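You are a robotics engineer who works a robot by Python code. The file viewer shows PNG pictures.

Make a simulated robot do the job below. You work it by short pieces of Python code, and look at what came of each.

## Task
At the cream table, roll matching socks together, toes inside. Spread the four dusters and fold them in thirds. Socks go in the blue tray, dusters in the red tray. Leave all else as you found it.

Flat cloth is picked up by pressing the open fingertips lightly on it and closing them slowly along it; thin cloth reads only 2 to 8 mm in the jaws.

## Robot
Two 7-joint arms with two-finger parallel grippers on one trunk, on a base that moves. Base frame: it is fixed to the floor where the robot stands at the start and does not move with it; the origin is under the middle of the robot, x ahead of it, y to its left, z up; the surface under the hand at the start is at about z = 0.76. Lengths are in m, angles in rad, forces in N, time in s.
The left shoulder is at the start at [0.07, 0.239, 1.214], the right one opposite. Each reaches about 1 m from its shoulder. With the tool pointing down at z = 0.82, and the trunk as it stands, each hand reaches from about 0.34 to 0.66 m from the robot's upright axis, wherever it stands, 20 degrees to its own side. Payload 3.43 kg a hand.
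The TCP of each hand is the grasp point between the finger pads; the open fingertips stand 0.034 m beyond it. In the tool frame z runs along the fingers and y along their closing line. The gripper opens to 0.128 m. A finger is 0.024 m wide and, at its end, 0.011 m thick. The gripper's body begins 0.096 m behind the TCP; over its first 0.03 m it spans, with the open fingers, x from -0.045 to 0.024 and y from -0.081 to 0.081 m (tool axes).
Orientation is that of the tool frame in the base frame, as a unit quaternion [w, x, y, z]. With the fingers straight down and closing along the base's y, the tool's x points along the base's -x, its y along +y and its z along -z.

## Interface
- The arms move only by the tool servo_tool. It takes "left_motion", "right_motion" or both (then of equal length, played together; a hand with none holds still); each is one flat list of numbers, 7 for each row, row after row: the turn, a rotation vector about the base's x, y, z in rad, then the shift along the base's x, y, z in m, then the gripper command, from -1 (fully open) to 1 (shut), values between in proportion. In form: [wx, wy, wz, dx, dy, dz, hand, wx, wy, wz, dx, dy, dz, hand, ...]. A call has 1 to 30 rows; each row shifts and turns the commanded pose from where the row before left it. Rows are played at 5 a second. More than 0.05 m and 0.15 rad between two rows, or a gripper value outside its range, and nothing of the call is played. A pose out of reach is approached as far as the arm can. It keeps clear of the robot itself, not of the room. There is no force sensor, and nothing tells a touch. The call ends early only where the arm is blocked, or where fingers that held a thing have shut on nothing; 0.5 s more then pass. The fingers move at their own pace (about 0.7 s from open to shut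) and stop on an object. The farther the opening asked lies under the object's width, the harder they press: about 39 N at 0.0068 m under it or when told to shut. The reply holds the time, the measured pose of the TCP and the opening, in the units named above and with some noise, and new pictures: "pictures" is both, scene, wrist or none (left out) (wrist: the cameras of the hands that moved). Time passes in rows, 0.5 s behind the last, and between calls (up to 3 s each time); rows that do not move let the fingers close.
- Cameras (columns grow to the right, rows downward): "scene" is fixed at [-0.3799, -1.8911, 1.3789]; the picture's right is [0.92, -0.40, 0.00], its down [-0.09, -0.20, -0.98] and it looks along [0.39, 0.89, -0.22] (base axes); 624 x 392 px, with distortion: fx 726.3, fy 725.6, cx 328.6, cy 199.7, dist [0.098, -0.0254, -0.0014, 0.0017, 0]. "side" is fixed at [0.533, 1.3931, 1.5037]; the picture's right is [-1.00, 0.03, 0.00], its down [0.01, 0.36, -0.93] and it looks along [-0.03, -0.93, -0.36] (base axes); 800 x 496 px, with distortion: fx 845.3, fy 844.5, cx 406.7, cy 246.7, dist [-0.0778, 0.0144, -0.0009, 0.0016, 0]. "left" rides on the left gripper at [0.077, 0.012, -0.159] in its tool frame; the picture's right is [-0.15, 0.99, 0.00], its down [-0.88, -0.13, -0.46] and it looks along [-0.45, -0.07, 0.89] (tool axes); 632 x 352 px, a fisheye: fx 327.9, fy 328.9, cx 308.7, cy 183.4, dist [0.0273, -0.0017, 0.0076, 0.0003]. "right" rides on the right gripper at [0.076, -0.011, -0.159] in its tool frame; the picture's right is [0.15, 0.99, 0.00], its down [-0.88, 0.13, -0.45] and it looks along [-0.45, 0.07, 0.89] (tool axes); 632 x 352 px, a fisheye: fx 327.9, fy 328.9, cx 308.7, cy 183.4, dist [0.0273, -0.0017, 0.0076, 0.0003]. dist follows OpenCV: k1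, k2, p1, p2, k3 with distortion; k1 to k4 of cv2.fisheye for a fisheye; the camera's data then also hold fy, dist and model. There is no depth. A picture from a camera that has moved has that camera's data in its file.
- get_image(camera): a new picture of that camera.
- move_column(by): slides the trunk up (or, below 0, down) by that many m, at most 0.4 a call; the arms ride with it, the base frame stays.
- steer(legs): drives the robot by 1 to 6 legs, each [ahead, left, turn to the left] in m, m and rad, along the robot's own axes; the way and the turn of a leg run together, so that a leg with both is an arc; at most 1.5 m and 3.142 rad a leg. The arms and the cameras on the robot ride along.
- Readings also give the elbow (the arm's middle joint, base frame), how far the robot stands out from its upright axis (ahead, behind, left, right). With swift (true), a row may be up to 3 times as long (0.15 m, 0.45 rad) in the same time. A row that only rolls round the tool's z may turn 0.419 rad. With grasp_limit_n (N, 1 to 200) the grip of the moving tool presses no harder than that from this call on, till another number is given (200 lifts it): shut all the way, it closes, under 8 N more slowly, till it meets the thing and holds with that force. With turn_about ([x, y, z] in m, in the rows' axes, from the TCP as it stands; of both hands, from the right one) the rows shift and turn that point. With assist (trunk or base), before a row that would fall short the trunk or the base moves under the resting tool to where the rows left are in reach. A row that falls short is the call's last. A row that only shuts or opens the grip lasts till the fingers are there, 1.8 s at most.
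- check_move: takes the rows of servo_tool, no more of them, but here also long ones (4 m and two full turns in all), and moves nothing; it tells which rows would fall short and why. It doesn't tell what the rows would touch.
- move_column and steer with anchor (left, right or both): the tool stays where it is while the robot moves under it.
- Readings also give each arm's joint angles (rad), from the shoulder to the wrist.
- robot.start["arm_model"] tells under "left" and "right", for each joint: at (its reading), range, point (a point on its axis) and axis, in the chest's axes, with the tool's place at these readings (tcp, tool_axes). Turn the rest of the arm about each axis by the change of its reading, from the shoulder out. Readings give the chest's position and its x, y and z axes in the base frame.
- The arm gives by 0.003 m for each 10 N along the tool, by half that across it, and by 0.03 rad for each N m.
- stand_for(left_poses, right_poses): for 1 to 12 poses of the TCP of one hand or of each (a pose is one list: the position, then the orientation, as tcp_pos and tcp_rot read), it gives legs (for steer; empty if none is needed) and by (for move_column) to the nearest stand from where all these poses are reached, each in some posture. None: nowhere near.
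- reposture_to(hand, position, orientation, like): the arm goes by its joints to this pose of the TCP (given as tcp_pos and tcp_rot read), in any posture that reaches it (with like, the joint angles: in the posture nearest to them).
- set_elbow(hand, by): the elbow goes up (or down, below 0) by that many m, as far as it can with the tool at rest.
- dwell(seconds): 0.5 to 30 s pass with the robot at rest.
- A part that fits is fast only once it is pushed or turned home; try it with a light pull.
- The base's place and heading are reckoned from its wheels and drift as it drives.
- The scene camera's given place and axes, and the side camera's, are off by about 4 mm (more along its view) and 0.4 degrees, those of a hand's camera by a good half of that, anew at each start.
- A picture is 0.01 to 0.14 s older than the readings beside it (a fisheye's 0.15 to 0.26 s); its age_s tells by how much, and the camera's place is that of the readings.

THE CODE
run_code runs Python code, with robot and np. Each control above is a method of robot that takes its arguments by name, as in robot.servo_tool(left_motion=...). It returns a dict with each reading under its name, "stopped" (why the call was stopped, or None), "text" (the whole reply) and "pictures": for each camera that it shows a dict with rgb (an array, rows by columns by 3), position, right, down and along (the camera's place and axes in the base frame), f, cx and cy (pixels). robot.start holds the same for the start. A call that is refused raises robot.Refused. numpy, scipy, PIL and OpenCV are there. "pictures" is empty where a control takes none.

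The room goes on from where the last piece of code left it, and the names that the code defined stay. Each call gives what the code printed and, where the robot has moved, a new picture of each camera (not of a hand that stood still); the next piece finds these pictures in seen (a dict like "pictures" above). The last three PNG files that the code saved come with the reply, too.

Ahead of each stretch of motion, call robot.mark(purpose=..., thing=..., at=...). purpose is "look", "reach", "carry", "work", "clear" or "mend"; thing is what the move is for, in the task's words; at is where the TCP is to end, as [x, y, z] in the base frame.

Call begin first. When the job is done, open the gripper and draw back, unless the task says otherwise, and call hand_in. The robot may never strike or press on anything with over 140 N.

Request:
begin()

```text
The code runs in /workdir/runs/start0.
clock: 0.0
left_tcp_pos: [0.4947, 0.1662, 1.1049]
left_tcp_rot: [0.0, 0.0, 1.0, 0.0]
left_gripper_width: 0.1279
left_joint angles: [1.789, 0.702, -1.466, 2.1, -1.307, 1.695, -1.719]
left_elbow: [0.409, 0.491, 1.293]
right_tcp_pos: [0.4807, -0.2063, 1.1232]
right_tcp_rot: [0.002, -0.001, 1.0, -0.001]
right_gripper_width: 0.1279
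right_joint angles: [1.847, 0.803, -1.477, 2.14, -1.255, 1.71, -1.773]
right_elbow: [0.378, -0.525, 1.305]
trunk travel left (down, up): [-0.694, 0.246]
robot x, y, heading: [0.0005, -0.0017, 0.0]
stands out: [0.54, 0.3, 0.56, 0.6]
chest position: [0.0048, -0.0002, 1.2137]
chest axes: [[1.0, 0.0, -0.0039], [0.0, 1.0, 0.0002], [0.0039, -0.0002, 1.0]]
at 0 s; pictures: scene, right, left, side
```

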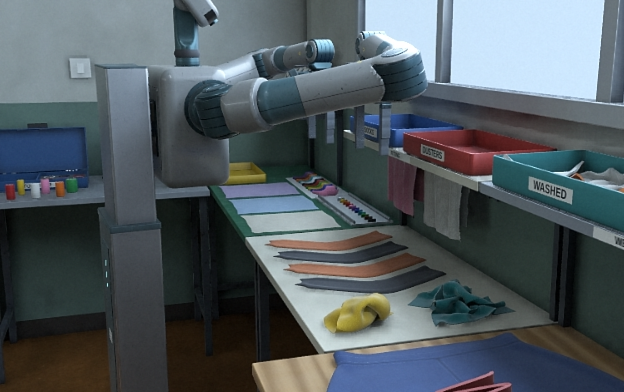

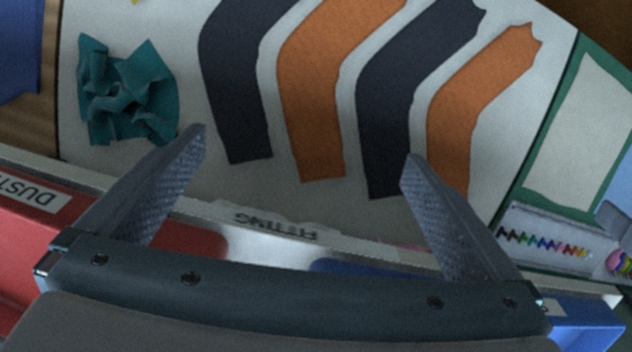

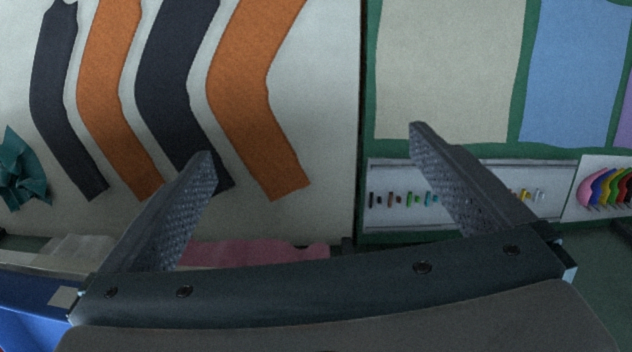

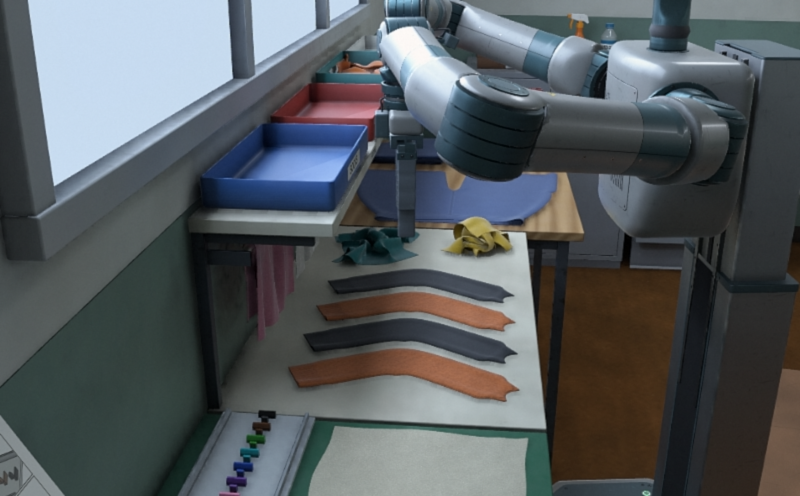

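```python
from PIL import Image
import cv2, os
print(os.getcwd())
print(robot.start.keys())
for k,v in robot.start['pictures'].items():
    print(k,{a:(b if a!='rgb' else b.shape) for a,b in v.items()})
print(robot.start['arm_model'])
print(robot.start['text'])
def up(img,name,s=3,box=None):
    im=Image.fromarray(np.asarray(img).astype(np.uint8))
    if box: im=im.crop(box)
    im=im.resize((int(im.width*s),int(im.height*s)),Image.LANCZOS); im.save(name)
P=robot.start['pictures']
up(P['scene']['rgb'],'a.png',4,(230,90,624,392))
up(P['side']['rgb'],'b.png',3,(160,30,620,496))
up(P['right']['rgb'],'c.png',2.5)
print([m for m in dir(robot) if not m.startswith('_')])
```

```text
/workdir/runs/start0
dict_keys(['stopped', 'text', 'clock', 'left_tcp_pos', 'left_tcp_rot', 'left_gripper_width', 'left_joint angles', 'left_elbow', 'right_tcp_pos', 'right_tcp_rot', 'right_gripper_width', 'right_joint angles', 'right_elbow', 'trunk travel left (down, up)', 'robot x, y, heading', 'stands out', 'chest position', 'chest axes', 'pictures', 'arm_model'])
scene {'position': array([-0.3799, -1.8911,  1.3789]), 'right': array([ 0.9162, -0.4007,  0.    ]), 'down': array([-0.0869, -0.1988, -0.9762]), 'along': array([ 0.3911,  0.8944, -0.217 ]), 'f': 726.3, 'cx': 328.6, 'cy': 199.7, 'fy': 725.6, 'dist': array([ 0.098 , -0.0254, -0.0014,  0.0017,  0.    ]), 'model': 'radial', 'age_s': 0.032, 'rgb': (392, 624, 3)}
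right {'position': array([ 0.4044, -0.2189,  1.2827]), 'right': array([-0.148 ,  0.989 , -0.0014]), 'down': array([0.8791, 0.1322, 0.458 ]), 'along': array([ 0.4532,  0.0665, -0.8889]), 'f': 327.9, 'cx': 308.7, 'cy': 183.4, 'fy': 328.9, 'dist': array([ 0.0273, -0.0017,  0.0076,  0.0003]), 'model': 'fisheye', 'age_s': 0.184, 'rgb': (352, 632, 3)}
left {'position': array([0.418 , 0.1784, 1.2639]), 'right': array([0.1467, 0.9892, 0.    ]), 'down': array([ 0.88  , -0.1306,  0.4567]), 'along': array([ 0.4518, -0.0669, -0.8896]), 'f': 327.9, 'cx': 308.7, 'cy': 183.4, 'fy': 328.9, 'dist': array([ 0.0273, -0.0017,  0.0076,  0.0003]), 'model': 'fisheye', 'age_s': 0.216, 'rgb': (352, 632, 3)}
side {'position': array([0.533 , 1.3931, 1.5037]), 'right': array([-0.9995,  0.0317,  0.    ]), 'down': array([ 0.0114,  0.3605, -0.9327]), 'along': array([-0.0296, -0.9322, -0.3606]), 'f': 845.3, 'cx': 406.7, 'cy': 246.7, 'fy': 844.5, 'dist': array([-0.0778,  0.0144, -0.0009,  0.0016,  0.    ]), 'model': 'radial', 'age_s': 0.024, 'rgb': (496, 800, 3)}
{'left': {'at': [1.78826, 0.7018, -1.46573, 2.09928, -1.30638, 1.69471, -1.71967], 'range': [[-1.15192, 2.96706], [-0.40143, 2.56563], [-2.56563, 2.56563], [0.03491, 2.51327], [-2.86234, 2.86234], [-2.00713, 2.00713], [-3.00197, 3.00197]], 'point': [[0.0652, 0.1635, 0.0006], [0.0652, 0.2396, 0.0006], [0.161, 0.3226, 0.0221], [0.4041, 0.4914, 0.0803], [0.4507, 0.3915, 0.1026], [0.484, 0.1668, 0.1314], [0.4844, 0.1668, 0.0764]], 'axis': [[0.0, -1.0, 0.0002], [-0.2196, 0.0002, 0.9756], [-0.745, -0.6456, -0.1676], [0.2844, -0.0802, -0.9553], [-0.1454, 0.9814, -0.1257], [0.989, 0.1476, 0.0085], [-0.0087, 0.0008, 1.0]], 'slides': [False, False, False, False, False, False, False], 'tcp': [0.486, 0.1666, -0.1046], 'tool_axes': [[-1.0, 0.0008, -0.0087],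 [0.0008, 1.0, -0.0008], [0.0087, -0.0008, -1.0]]}, 'right': {'at': [1.84708, 0.80198, -1.47655, 2.1403, -1.25542, 1.7099, -1.77395], 'range': [[-1.15192, 2.96706], [-0.40143, 2.56563], [-2.56563, 2.56563], [0.03491, 2.51327], [-2.86234, 2.86234], [-2.00713, 2.00713], [-3.00197, 3.00197]], 'point': [[0.0652, -0.1631, 0.0006], [0.0652, -0.2392, 0.0007], [0.1511, -0.3316, 0.0254], [0.373, -0.5246, 0.0925], [0.4243, -0.4276, 0.1178], [0.4694, -0.2055, 0.1496], [0.47, -0.2056, 0.0946]], 'axis': [[0.0, -1.0, 0.0002], [0.2765, -0.0002, -0.961], [0.6681, -0.7188, 0.1924], [-0.3402, -0.0652, 0.9381], [0.1971, 0.9705, 0.139], [-0.9796, 0.2005, -0.0107], [0.0105, -0.0019, -0.9999]], 'slides': [False, False, False, False, False, False, False], 'tcp': [0.4719, -0.2059, -0.0864], 'tool_axes': [[-0.9999, -0.0013, -0.0105], [-0.0013, 1.0, -0.0019], [0.0105, -0.0019, -0.9999]]}}
clock: 0.0
left_tcp_pos: [0.4947, 0.1662, 1.1049]
left_tcp_rot: [0.0, 0.0, 1.0, 0.0]
left_gripper_width: 0.1279
left_joint angles: [1.789, 0.702, -1.466, 2.1, -1.307, 1.695, -1.719]
left_elbow: [0.409, 0.491, 1.293]
right_tcp_pos: [0.4807, -0.2063, 1.1232]
right_tcp_rot: [0.002, -0.001, 1.0, -0.001]
right_gripper_width: 0.1279
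right_joint angles: [1.847, 0.803, -1.477, 2.14, -1.255, 1.71, -1.773]
right_elbow: [0.378, -0.525, 1.305]
trunk travel left (down, up): [-0.694, 0.246]
robot x, y, heading: [0.0005, -0.0017, 0.0]
stands out: [0.54, 0.3, 0.56, 0.6]
chest position: [0.0048, -0.0002, 1.2137]
chest axes: [[1.0, 0.0, -0.0039], [0.0, 1.0, 0.0002], [0.0039, -0.0002, 1.0]]
['Refused', 'start']
at 0 s; pictures: a.png, b.png, c.png
```

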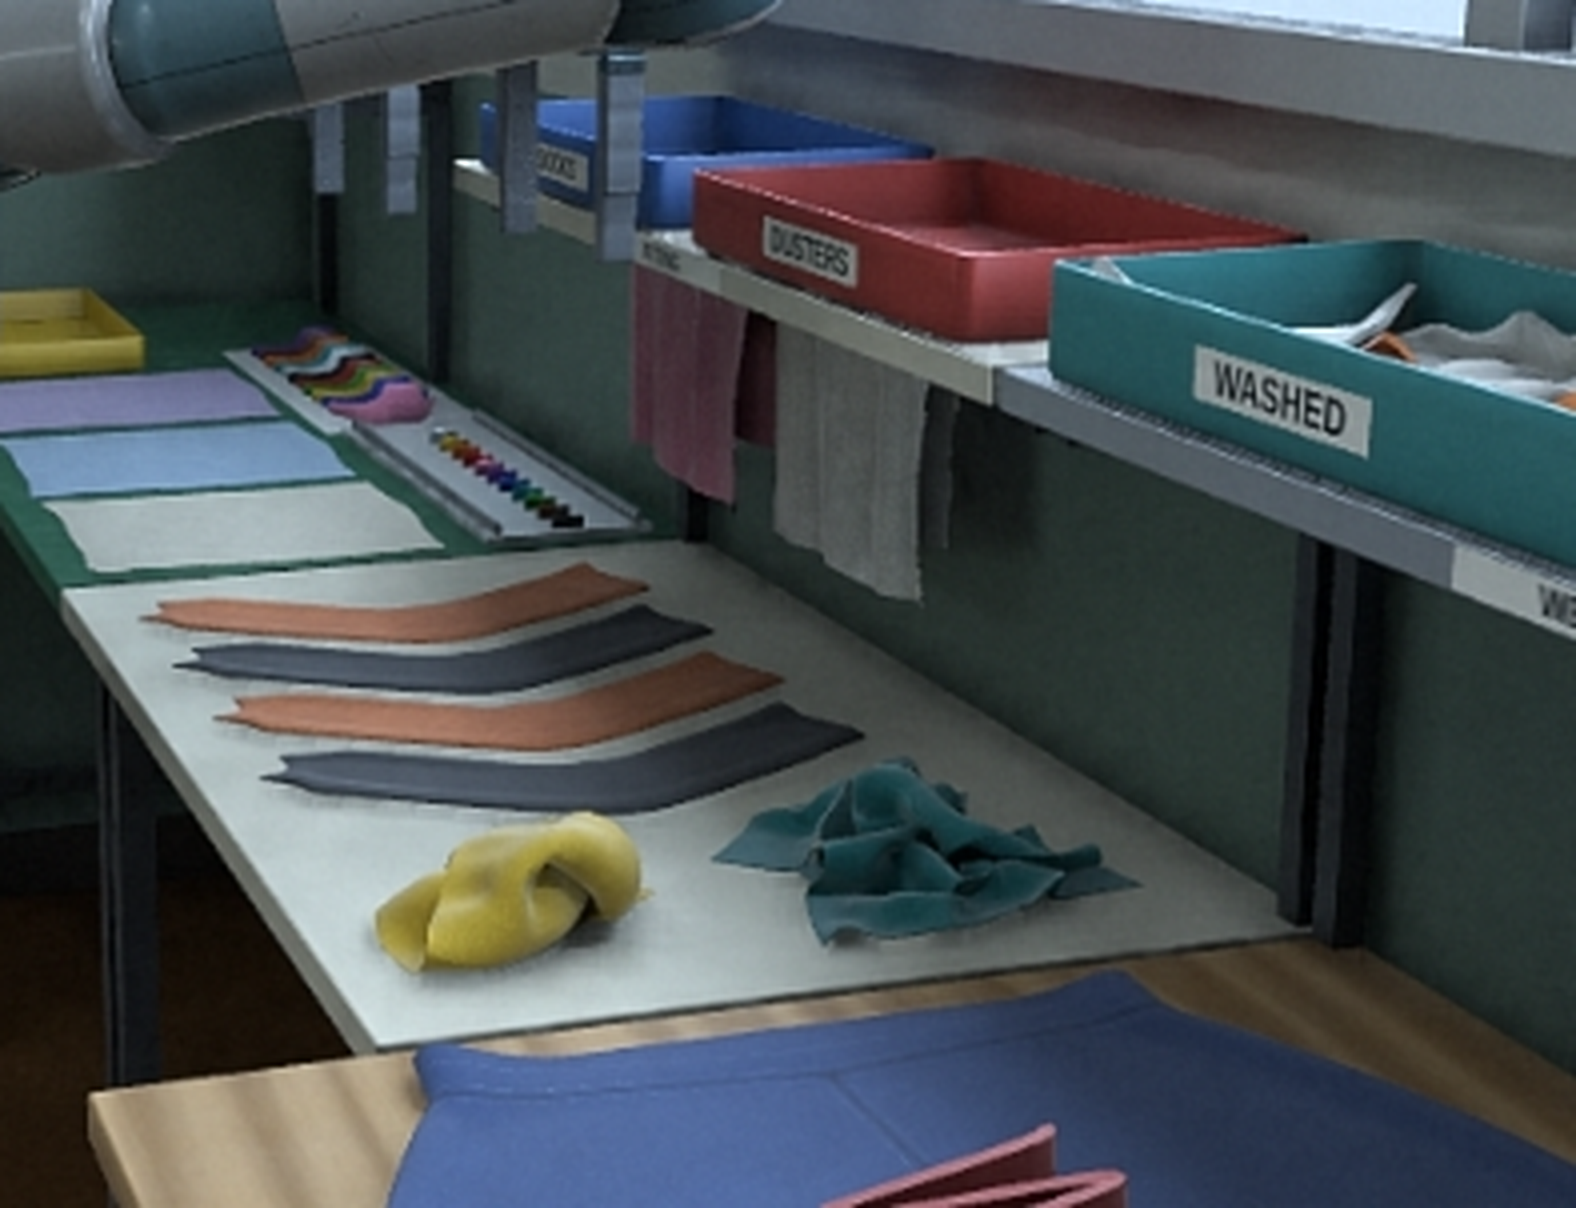

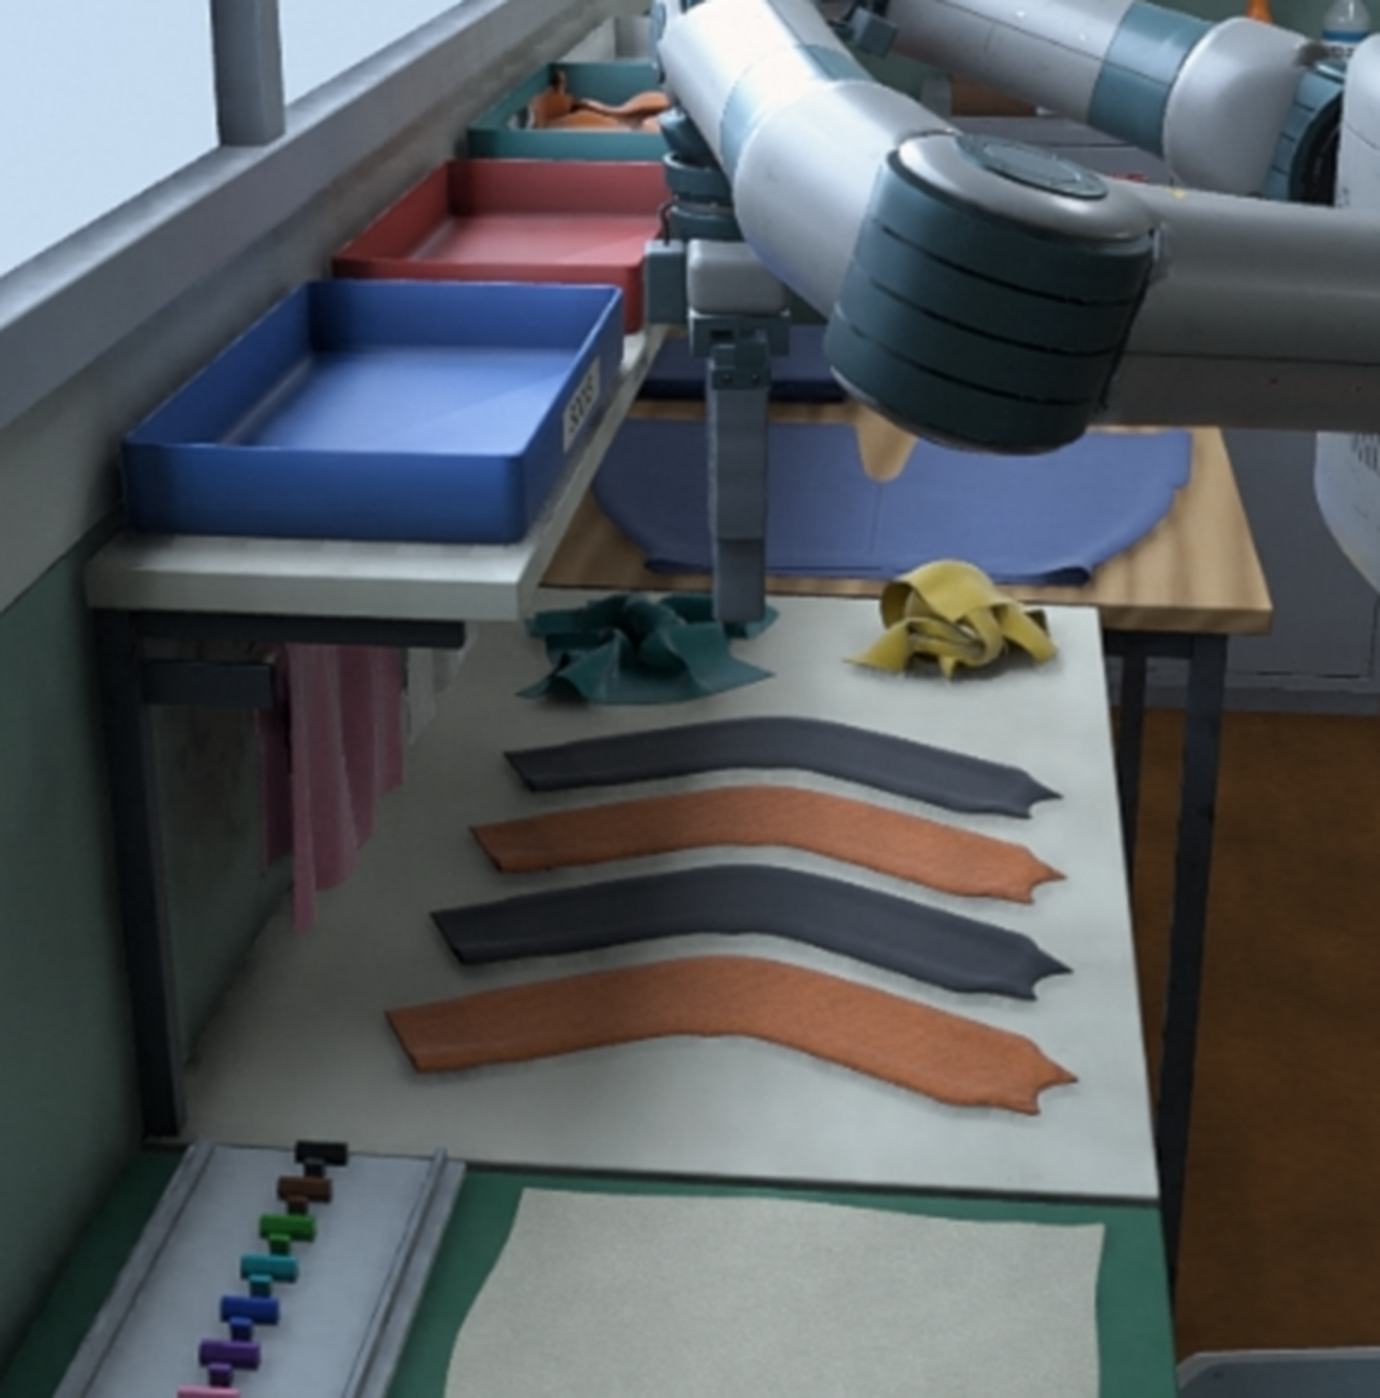

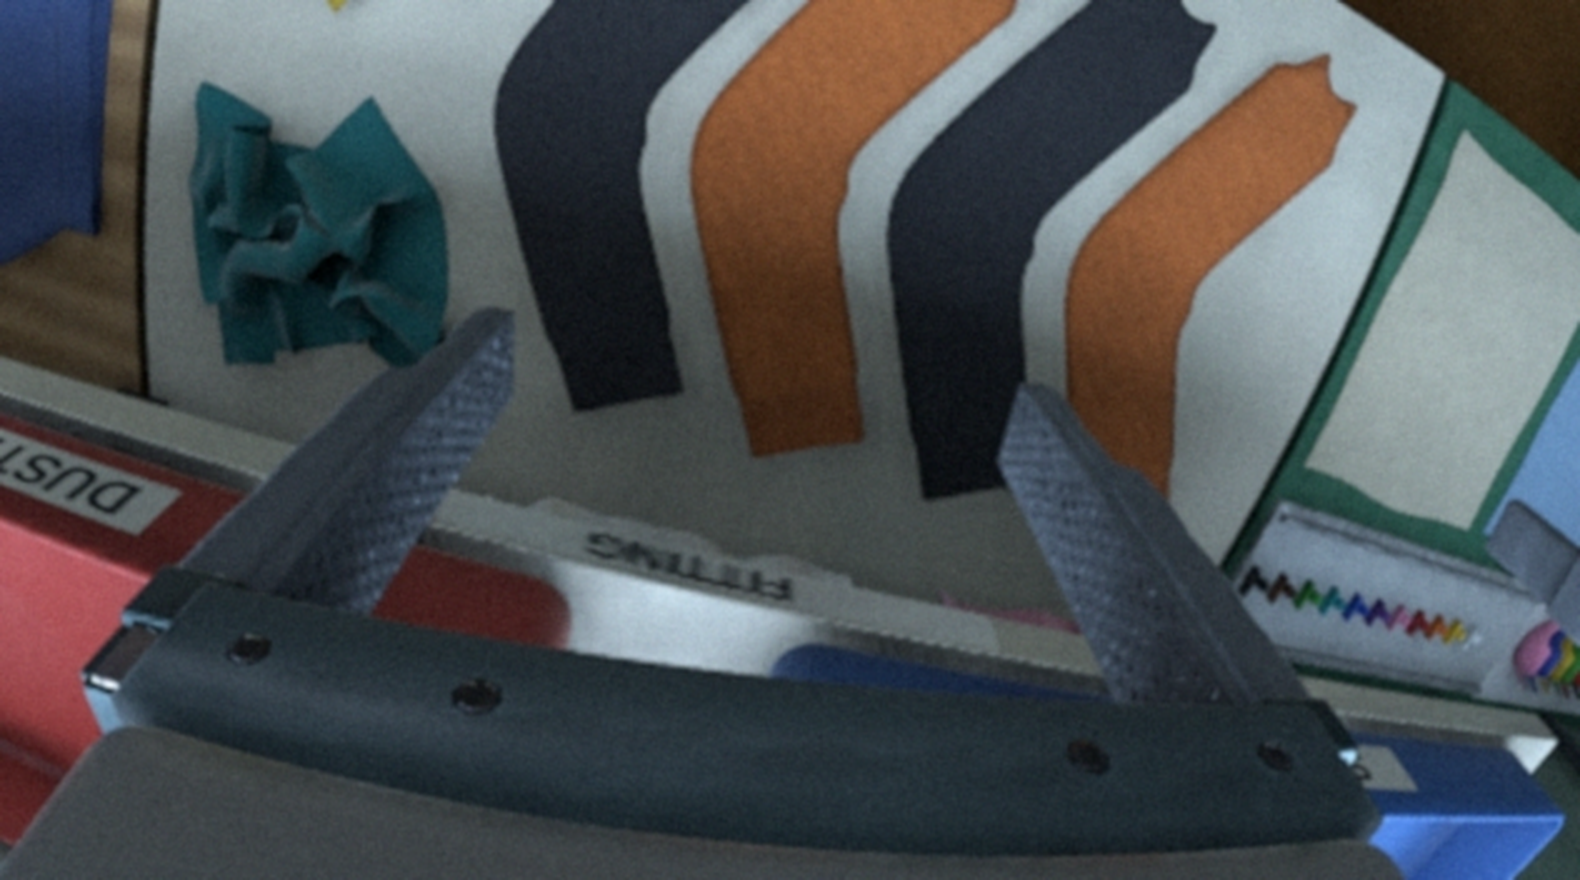

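```python
from scipy.spatial.transform import Rotation as R
from PIL import ImageDraw
def Kof(c): return np.array([[c['f'],0,c['cx']],[0,c['fy'],c['cy']],[0,0,1.]])
def Rof(c): return np.array([c['right'],c['down'],c['along']],float)
def proj(c,X):
    X=np.asarray(X,float); sh=X.shape[:-1]
    Xc=(X.reshape(-1,3)-np.asarray(c['position']))@Rof(c).T
    d=np.asarray(c['dist'],float)
    if c['model']=='fisheye':
        r=np.hypot(Xc[:,0],Xc[:,1]); th=np.arctan2(r,Xc[:,2])
        td=th*(1+d[0]*th**2+d[1]*th**4+d[2]*th**6+d[3]*th**8)
        s=td/np.maximum(r,1e-12); x=Xc[:,0]*s; y=Xc[:,1]*s
        bad=th>1.45
    else:
        z=np.maximum(Xc[:,2],1e-6); a=Xc[:,0]/z; b=Xc[:,1]/z; r2=a*a+b*b
        k=1+d[0]*r2+d[1]*r2**2+d[4]*r2**3
        x=a*k+2*d[2]*a*b+d[3]*(r2+2*a*a); y=b*k+d[2]*(r2+2*b*b)+2*d[3]*a*b
        bad=(Xc[:,2]<=0)|(r2>1.0)
    uv=np.stack([c['f']*x+c['cx'],c['fy']*y+c['cy']],-1); uv[bad]=-1e4
    return uv.reshape(sh+(2,))
def ray(c,uv):
    p=np.asarray(uv,float).reshape(-1,1,2)
    if c['model']=='fisheye': n=cv2.fisheye.undistortPoints(p,Kof(c),np.asarray(c['dist'],float))
    else: n=cv2.undistortPoints(p,Kof(c),np.asarray(c['dist'],float))
    n=n.reshape(-1,2); v=np.c_[n,np.ones(len(n))]@Rof(c); v/=np.linalg.norm(v,axis=1)[:,None]
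    return v[0] if np.ndim(uv)==1 else v
def onz(c,uv,z=0.76):
    v=ray(c,uv); p=np.asarray(c['position'])
    t=(z-p[2])/v[...,2]
    return p+v*np.asarray(t)[...,None]
def onax(c,uv,ax,val):
    v=ray(c,uv); p=np.asarray(c['position'])
    t=(val-p[ax])/v[...,ax]
    return p+v*np.asarray(t)[...,None]
def tri(*obs):
    A=np.zeros((3,3));b=np.zeros(3);L=[]
    for c,uv in obs:
        v=ray(c,uv);M=np.eye(3)-np.outer(v,v);A+=M;b+=M@np.asarray(c['position']);L.append((M,np.asarray(c['position'])))
    X=np.linalg.solve(A,b)
    return X.round(4),[round(float(np.linalg.norm(M@(X-p))),4) for M,p in L]
def top(c,z=0.76,xr=(0.2,0.9),yr=(-0.75,0.4),ppm=1200,grid=0.05,name=None,gain=1.0,marks=()):
    # x up, y to the left
    H=int((xr[1]-xr[0])*ppm);W=int((yr[1]-yr[0])*ppm)
    xs=xr[1]-(np.arange(H)+.5)/ppm; ys=yr[1]-(np.arange(W)+.5)/ppm
    X=np.stack([np.repeat(xs[:,None],W,1),np.repeat(ys[None],H,0),np.full((H,W),z)],-1)
    uv=proj(c,X).astype(np.float32)
    im=cv2.remap(np.asarray(c['rgb']).astype(np.uint8),uv[...,0],uv[...,1],cv2.INTER_CUBIC)
    if gain!=1: im=(255*(im/255.)**(1/gain)).astype(np.uint8)
    im=Image.fromarray(im);d=ImageDraw.Draw(im,'RGBA')
    if grid:
        for x in np.arange(np.ceil(xr[0]/grid-1e-6)*grid,xr[1],grid):
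            r=(xr[1]-x)*ppm; d.line([(0,r),(W,r)],fill=(255,255,0,70)); d.text((2,r-11),'%.2f'%x,fill=(255,0,0,255))
        for y in np.arange(np.ceil(yr[0]/grid-1e-6)*grid,yr[1],grid):
            cc=(yr[1]-y)*ppm; d.line([(cc,0),(cc,H)],fill=(255,255,0,70)); d.text((cc+2,2),'%.2f'%y,fill=(255,0,0,255))
    for m in marks:
        r=(xr[1]-m[0])*ppm;cc=(yr[1]-m[1])*ppm; d.ellipse([cc-4,r-4,cc+4,r+4],outline=(255,0,255,255),width=2)
    if name: im.save(name)
    return im
top(P['side'],name='a.png');top(P['right'],name='b.png',gain=1.3);top(P['left'],name='c.png',gain=1.3)
```

```text
at 0 s; pictures: a.png, b.png, c.png
```

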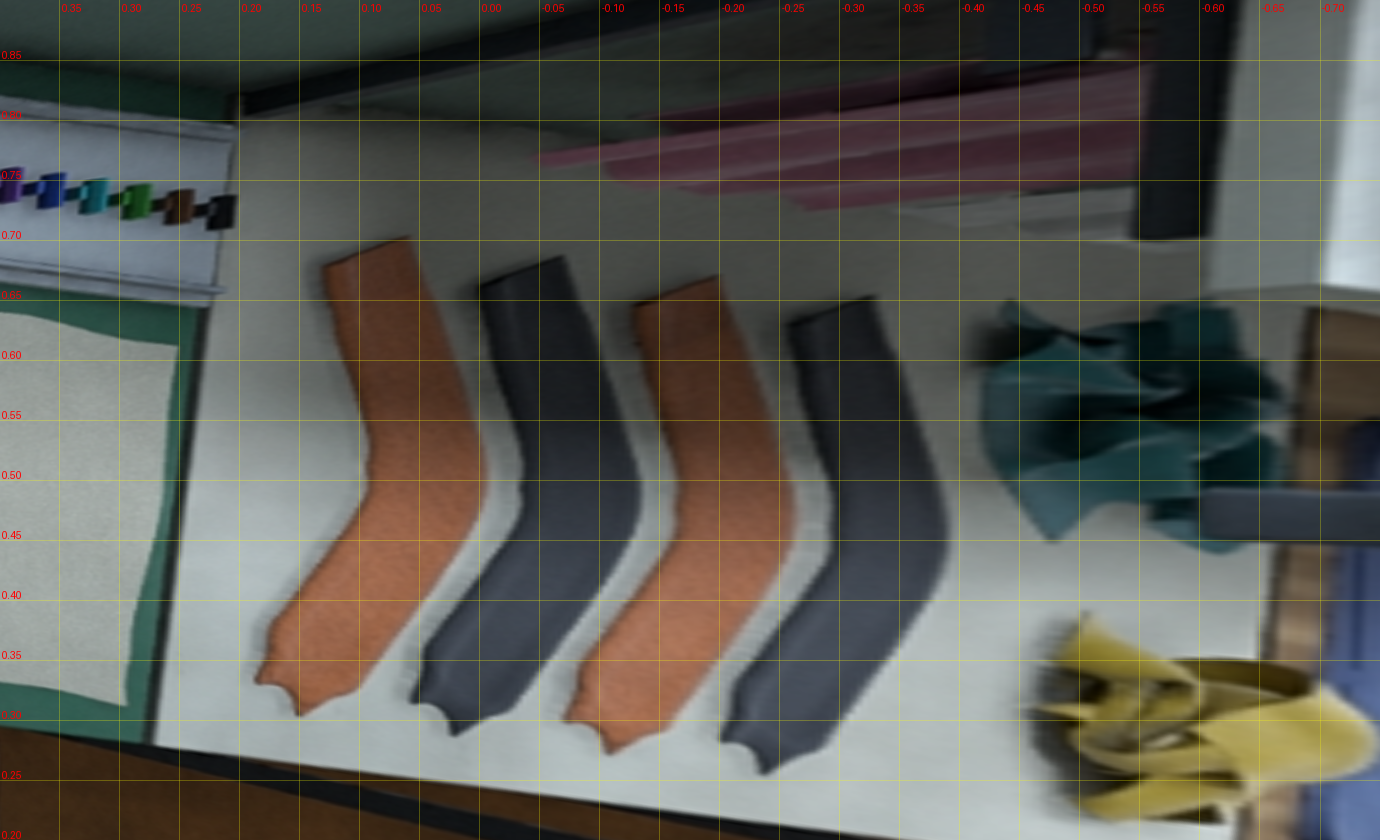

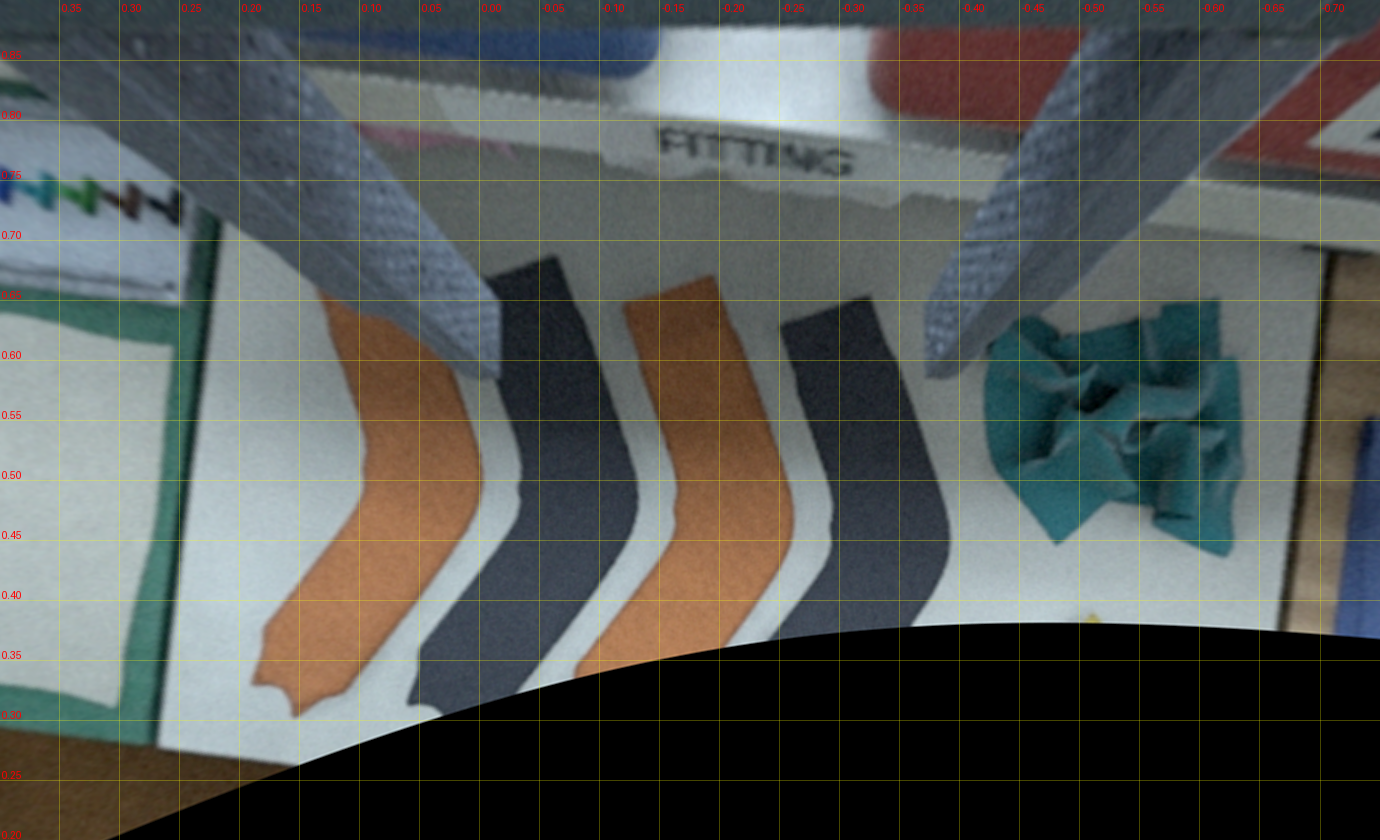

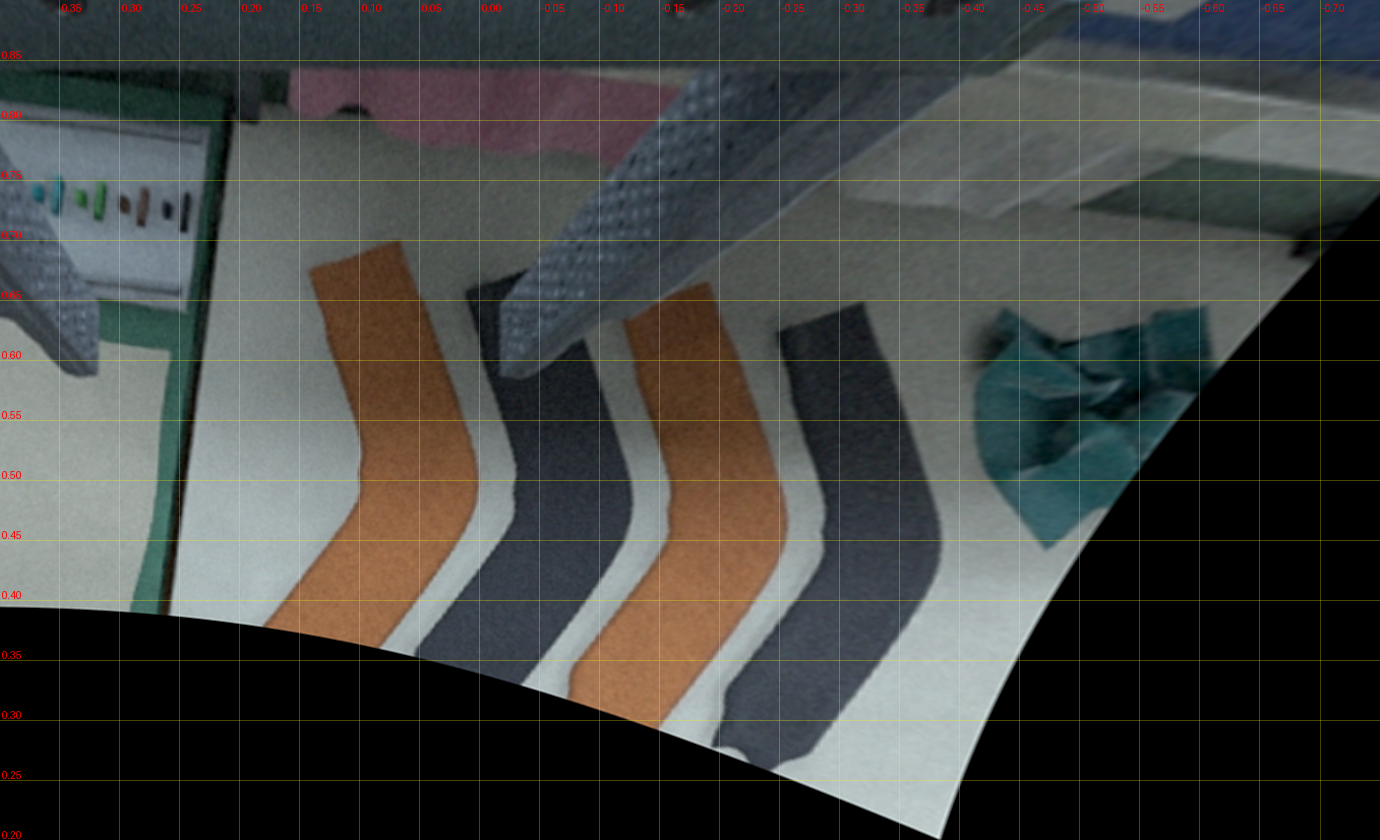

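```python
import time
def avg(cam,n=4):
    L=[]
    for i in range(n):
        r=robot.get_image(camera=cam); c=r['pictures'][cam]; L.append(np.asarray(c['rgb'],float))
    c=dict(c); c['rgb']=np.clip(np.mean(L,0),0,255).astype(np.uint8); return c
t=time.time()
S0={k:avg(k,4) for k in ['scene','side','left','right']}
print(time.time()-t)
def zoom(c,box,s,name,gain=1.0,step=20,pts=(),lines=()):
    im=np.asarray(c['rgb']).astype(np.uint8)
    if gain!=1: im=(255*(im/255.)**(1/gain)).astype(np.uint8)
    im=Image.fromarray(im).crop(box); im=im.resize((int(im.width*s),int(im.height*s)),Image.BICUBIC)
    d=ImageDraw.Draw(im,'RGBA')
    f=lambda u,v:((u+.5-box[0])*s,(v+.5-box[1])*s)
    if step:
        for u in range((box[0]//step+1)*step,box[2],step):
            x=f(u,0)[0]; d.line([(x,0),(x,im.height)],fill=(255,255,0,45)); d.text((x+2,2),str(u),fill=(255,0,0,255))
        for v in range((box[1]//step+1)*step,box[3],step):
            y=f(0,v)[1]; d.line([(0,y),(im.width,y)],fill=(255,255,0,45)); d.text((2,y-11),str(v),fill=(255,0,0,255))
    for X in pts:
        u,v=proj(c,X); x,y=f(u,v); d.ellipse([x-3,y-3,x+3,y+3],outline=(255,0,255,255),width=1)
    for Ln in lines:
        Ln=np.asarray(Ln,float); pp=np.concatenate([np.linspace(Ln[i],Ln[i+1],12) for i in range(len(Ln)-1)])
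        uv=proj(c,pp); uv=uv[uv[:,0]>-5e3]; d.line([f(*q) for q in uv],fill=(0,255,255,200))
    if name: im.save(name)
    return im
zoom(S0['scene'],(330,90,624,340),5,'a.png',1.4)
zoom(S0['side'],(170,60,450,430),4,'b.png',1.4)
zoom(S0['left'],(0,100,400,352),4,'c.png',1.6)
```

```text
12.20823073387146
at 0 s; pictures: a.png, b.png, c.png
```

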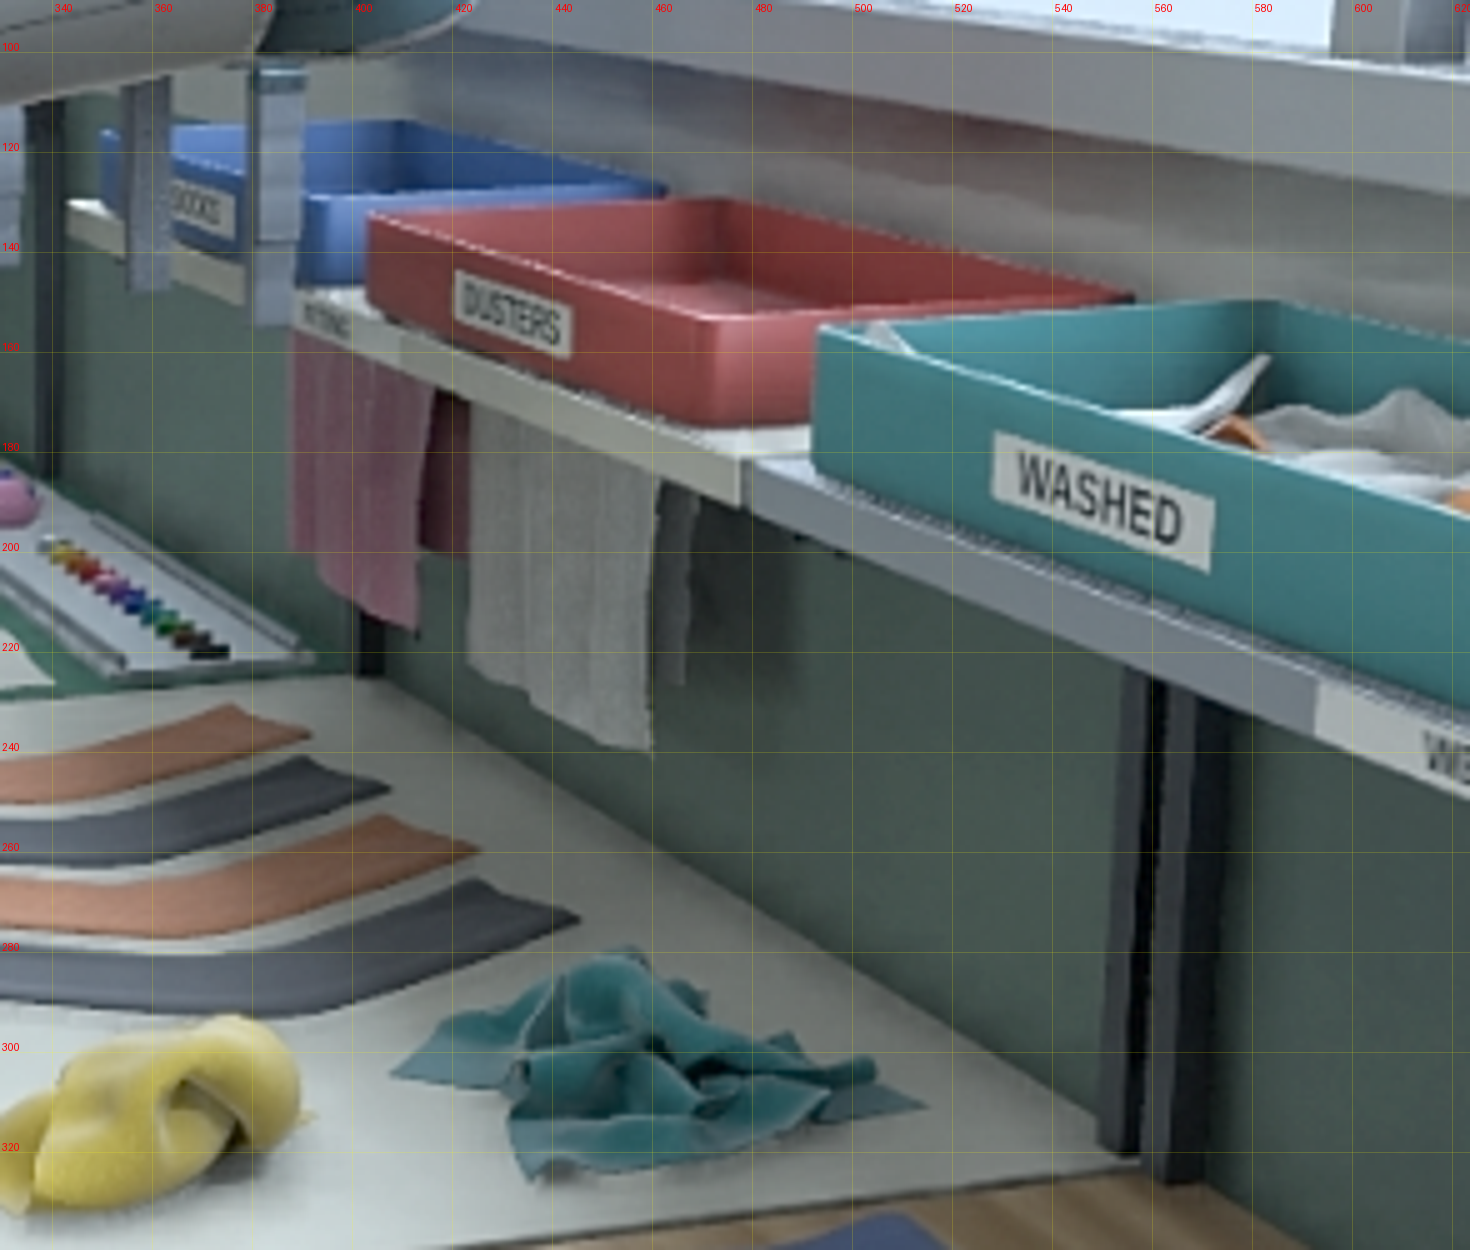

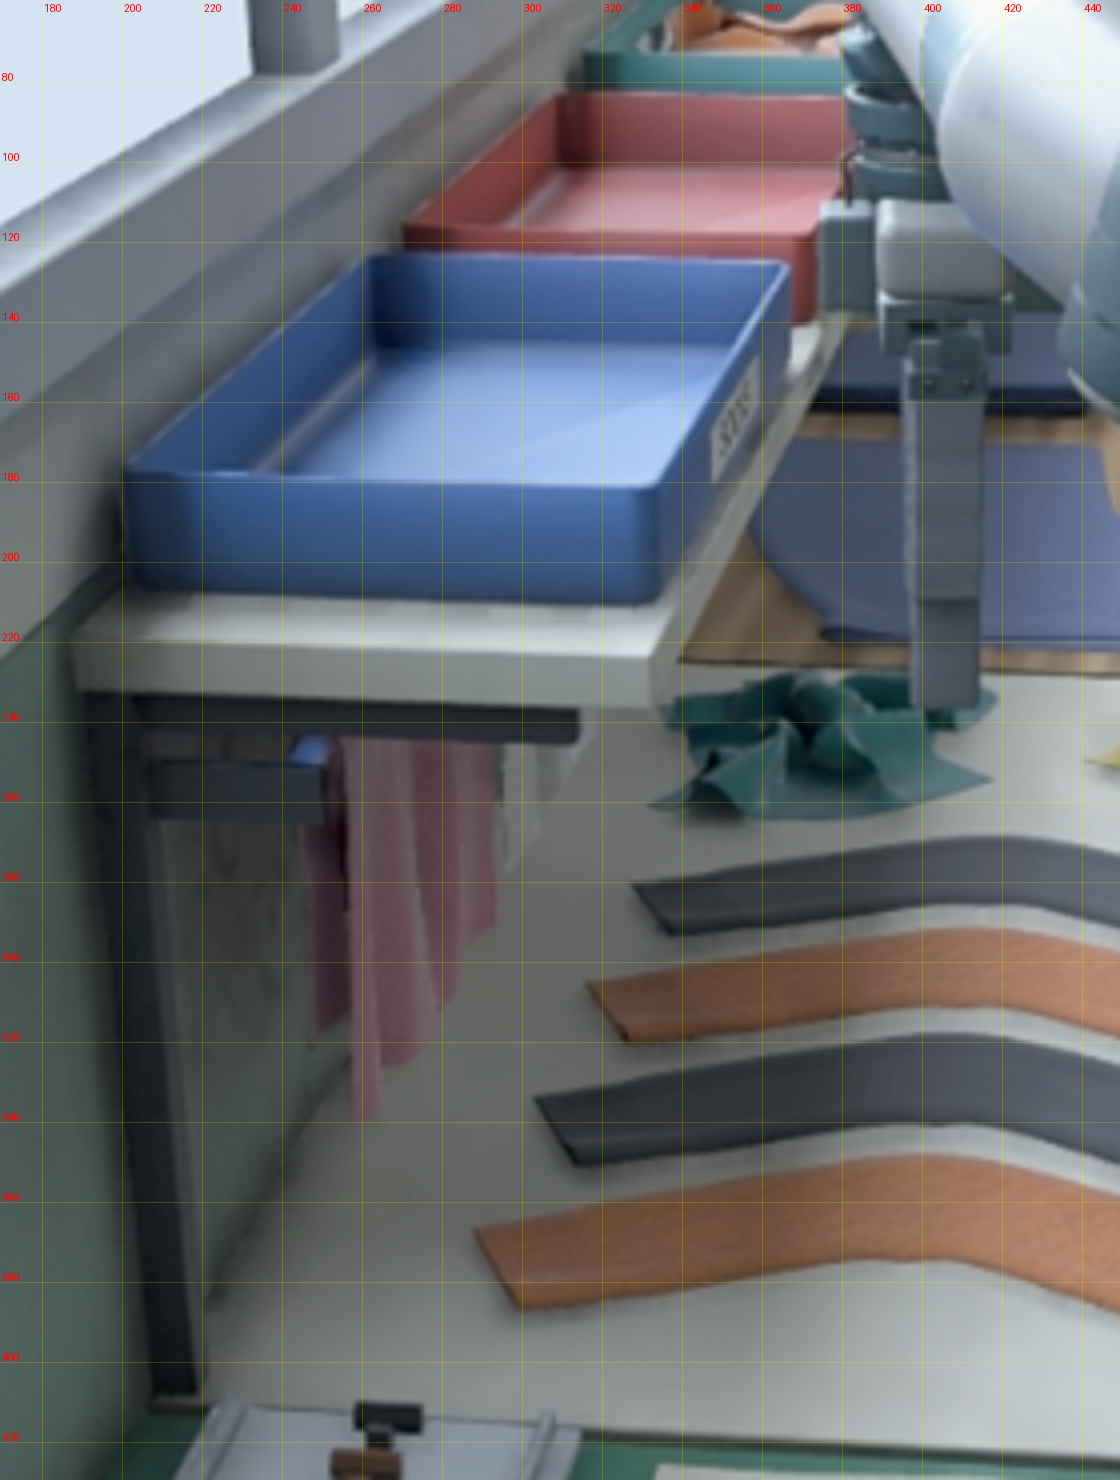

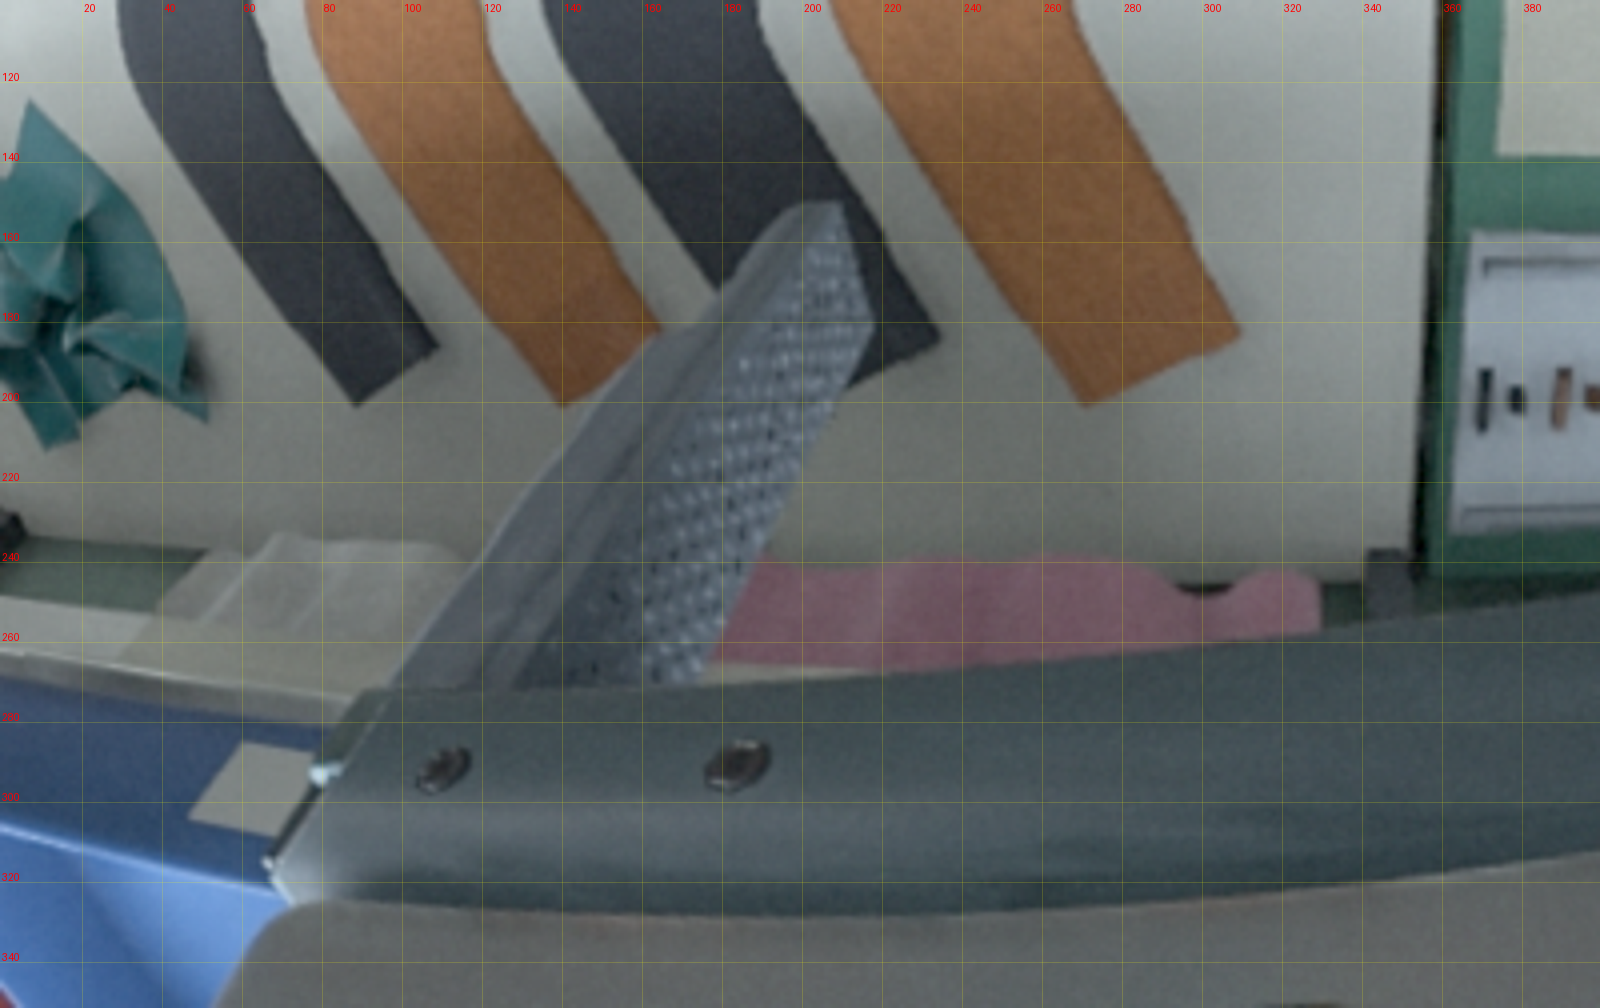

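```python
sc,sd,lf,rt=[S0[k] for k in ['scene','side','left','right']]
pts={'shelfFL':((343.5,130),(333,224)),'shelfFLb':((343.5,137),(332.5,236.5)),'blueFL':((350,116),(334,181)),'blueFR':((391,129),(366,125)),'blueBL':((410,114),(201,176)),'blueBR':((463,127),(261,123)),
'redFL':((403.5,132.5),(374,118)),'redBL':((474,129),(270,116)),'redBR':((556,149),(309,83)),
'pinkL':((388,200),(260,339)),'pinkR':((413,215.5),(293,291)),
's1a':((376,230.5),(298.5,386.5)),'s1b':((392,236.5),(288,366.5)),'s4a':((425,265.5),(337,293)),'s4b':((445.5,273),(327.5,280.5)),
'teal1':((407.5,304.5),(417,254)),'postL':((404,225),(212,408))}
for k,(a,b) in pts.items(): print(k,tri((sc,a),(sd,b)))
print('s1a',tri((lf,(309.5,182.5)),(sd,(298.5,386.5)),(sc,(376,230.5))))
print('s1b',tri((lf,(271,201.5)),(sd,(288,366.5)),(sc,(392,236.5))))
print('s4a',tri((lf,(109,186)),(rt,(272.5,156.5)),(sd,(337,293)),(sc,(425,265.5))))
print('s4b',tri((lf,(88.5,201)),(rt,(230,163.5)),(sd,(327.5,280.5)),(sc,(445.5,273))))
print('s4a',tri((lf,(109,186)),(rt,(272.5,156.5))))
print('s4b',tri((lf,(88.5,201)),(rt,(230,163.5))))
for uv in [(245.5,238),(323,353),(556,322.5),(404,225)]: print('table sc',uv,onz(sc,uv,0.76).round(3))
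for uv in [(546,429),(526,232),(208,410)]: print('table sd',uv,onz(sd,uv,0.76).round(3))
zoom(S0['scene'],(235,200,470,365),6,'a.png',1.2)
zoom(S0['side'],(320,200,560,440),6,'b.png',1.2)
zoom(S0['right'],(40,0,300,200),6,'c.png',1.6)
```

```text
shelfFL (array([0.6024, 0.2329, 1.0905]), [0.0015, 0.0015])
shelfFLb (array([0.6028, 0.2308, 1.0691]), [0.003, 0.003])
blueFL (array([0.6018, 0.1833, 1.1405]), [0.0017, 0.0017])
blueFR (array([ 0.5581, -0.1696,  1.1425]), [0.0034, 0.0034])
blueBL (array([0.8042, 0.1586, 1.1419]), [0.0031, 0.0031])
blueBR (array([ 0.761 , -0.2058,  1.1409]), [0.0024, 0.0024])
redFL (array([ 0.5457, -0.2552,  1.1403]), [0.0006, 0.0006])
redBL (array([ 0.7519, -0.2696,  1.1417]), [0.0011, 0.0011])
redBR (array([ 0.7035, -0.6434,  1.1409]), [0.0002, 0.0002])
pinkL (array([0.7311, 0.1578, 0.8641]), [0.0037, 0.0037])
pinkR (array([ 0.6999, -0.0517,  0.8591]), [0.0006, 0.0006])
s1a (array([0.6772, 0.142 , 0.7677]), [0.0003, 0.0003])
s1b (array([0.6999, 0.0706, 0.7648]), [0.0025, 0.0025])
s4a (array([ 0.6292, -0.2434,  0.7676]), [0.0005, 0.0005])
s4b (array([ 0.6519, -0.313 ,  0.7654]), [0.0011, 0.0011])
teal1 (array([ 0.4474, -0.4708,  0.7623]), [0.0023, 0.0023])
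postL (array([0.8136, 0.1971, 0.7601]), [0.0013, 0.0013])
s1a (array([0.6747, 0.1417, 0.7665]), [0.0051, 0.0024, 0.0028])
s1b (array([0.6991, 0.0696, 0.7644]), [0.0014, 0.0032, 0.0019])
s4a (array([ 0.6259, -0.2471,  0.7659]), [0.006, 0.002, 0.0031, 0.0037])
s4b (array([ 0.6496, -0.3188,  0.7641]), [0.0044, 0.0039, 0.0036, 0.0031])
s4a (array([ 0.6255, -0.2494,  0.7596]), [0.003, 0.003])
s4b (array([ 0.6522, -0.3243,  0.7551]), [0.0024, 0.0024])
table sc (245.5, 238) [0.27  0.252 0.76 ]
table sc (323, 353) [ 0.156 -0.638  0.76 ]
table sc (556, 322.5) [ 0.694 -0.691  0.76 ]
table sc (404, 225) [0.811 0.195 0.76 ]
table sd (546, 429) [0.279 0.272 0.76 ]
table sd (526, 232) [ 0.164 -0.624  0.76 ]
table sd (208, 410) [0.82  0.201 0.76 ]
at 0 s; pictures: a.png, b.png, c.png
```

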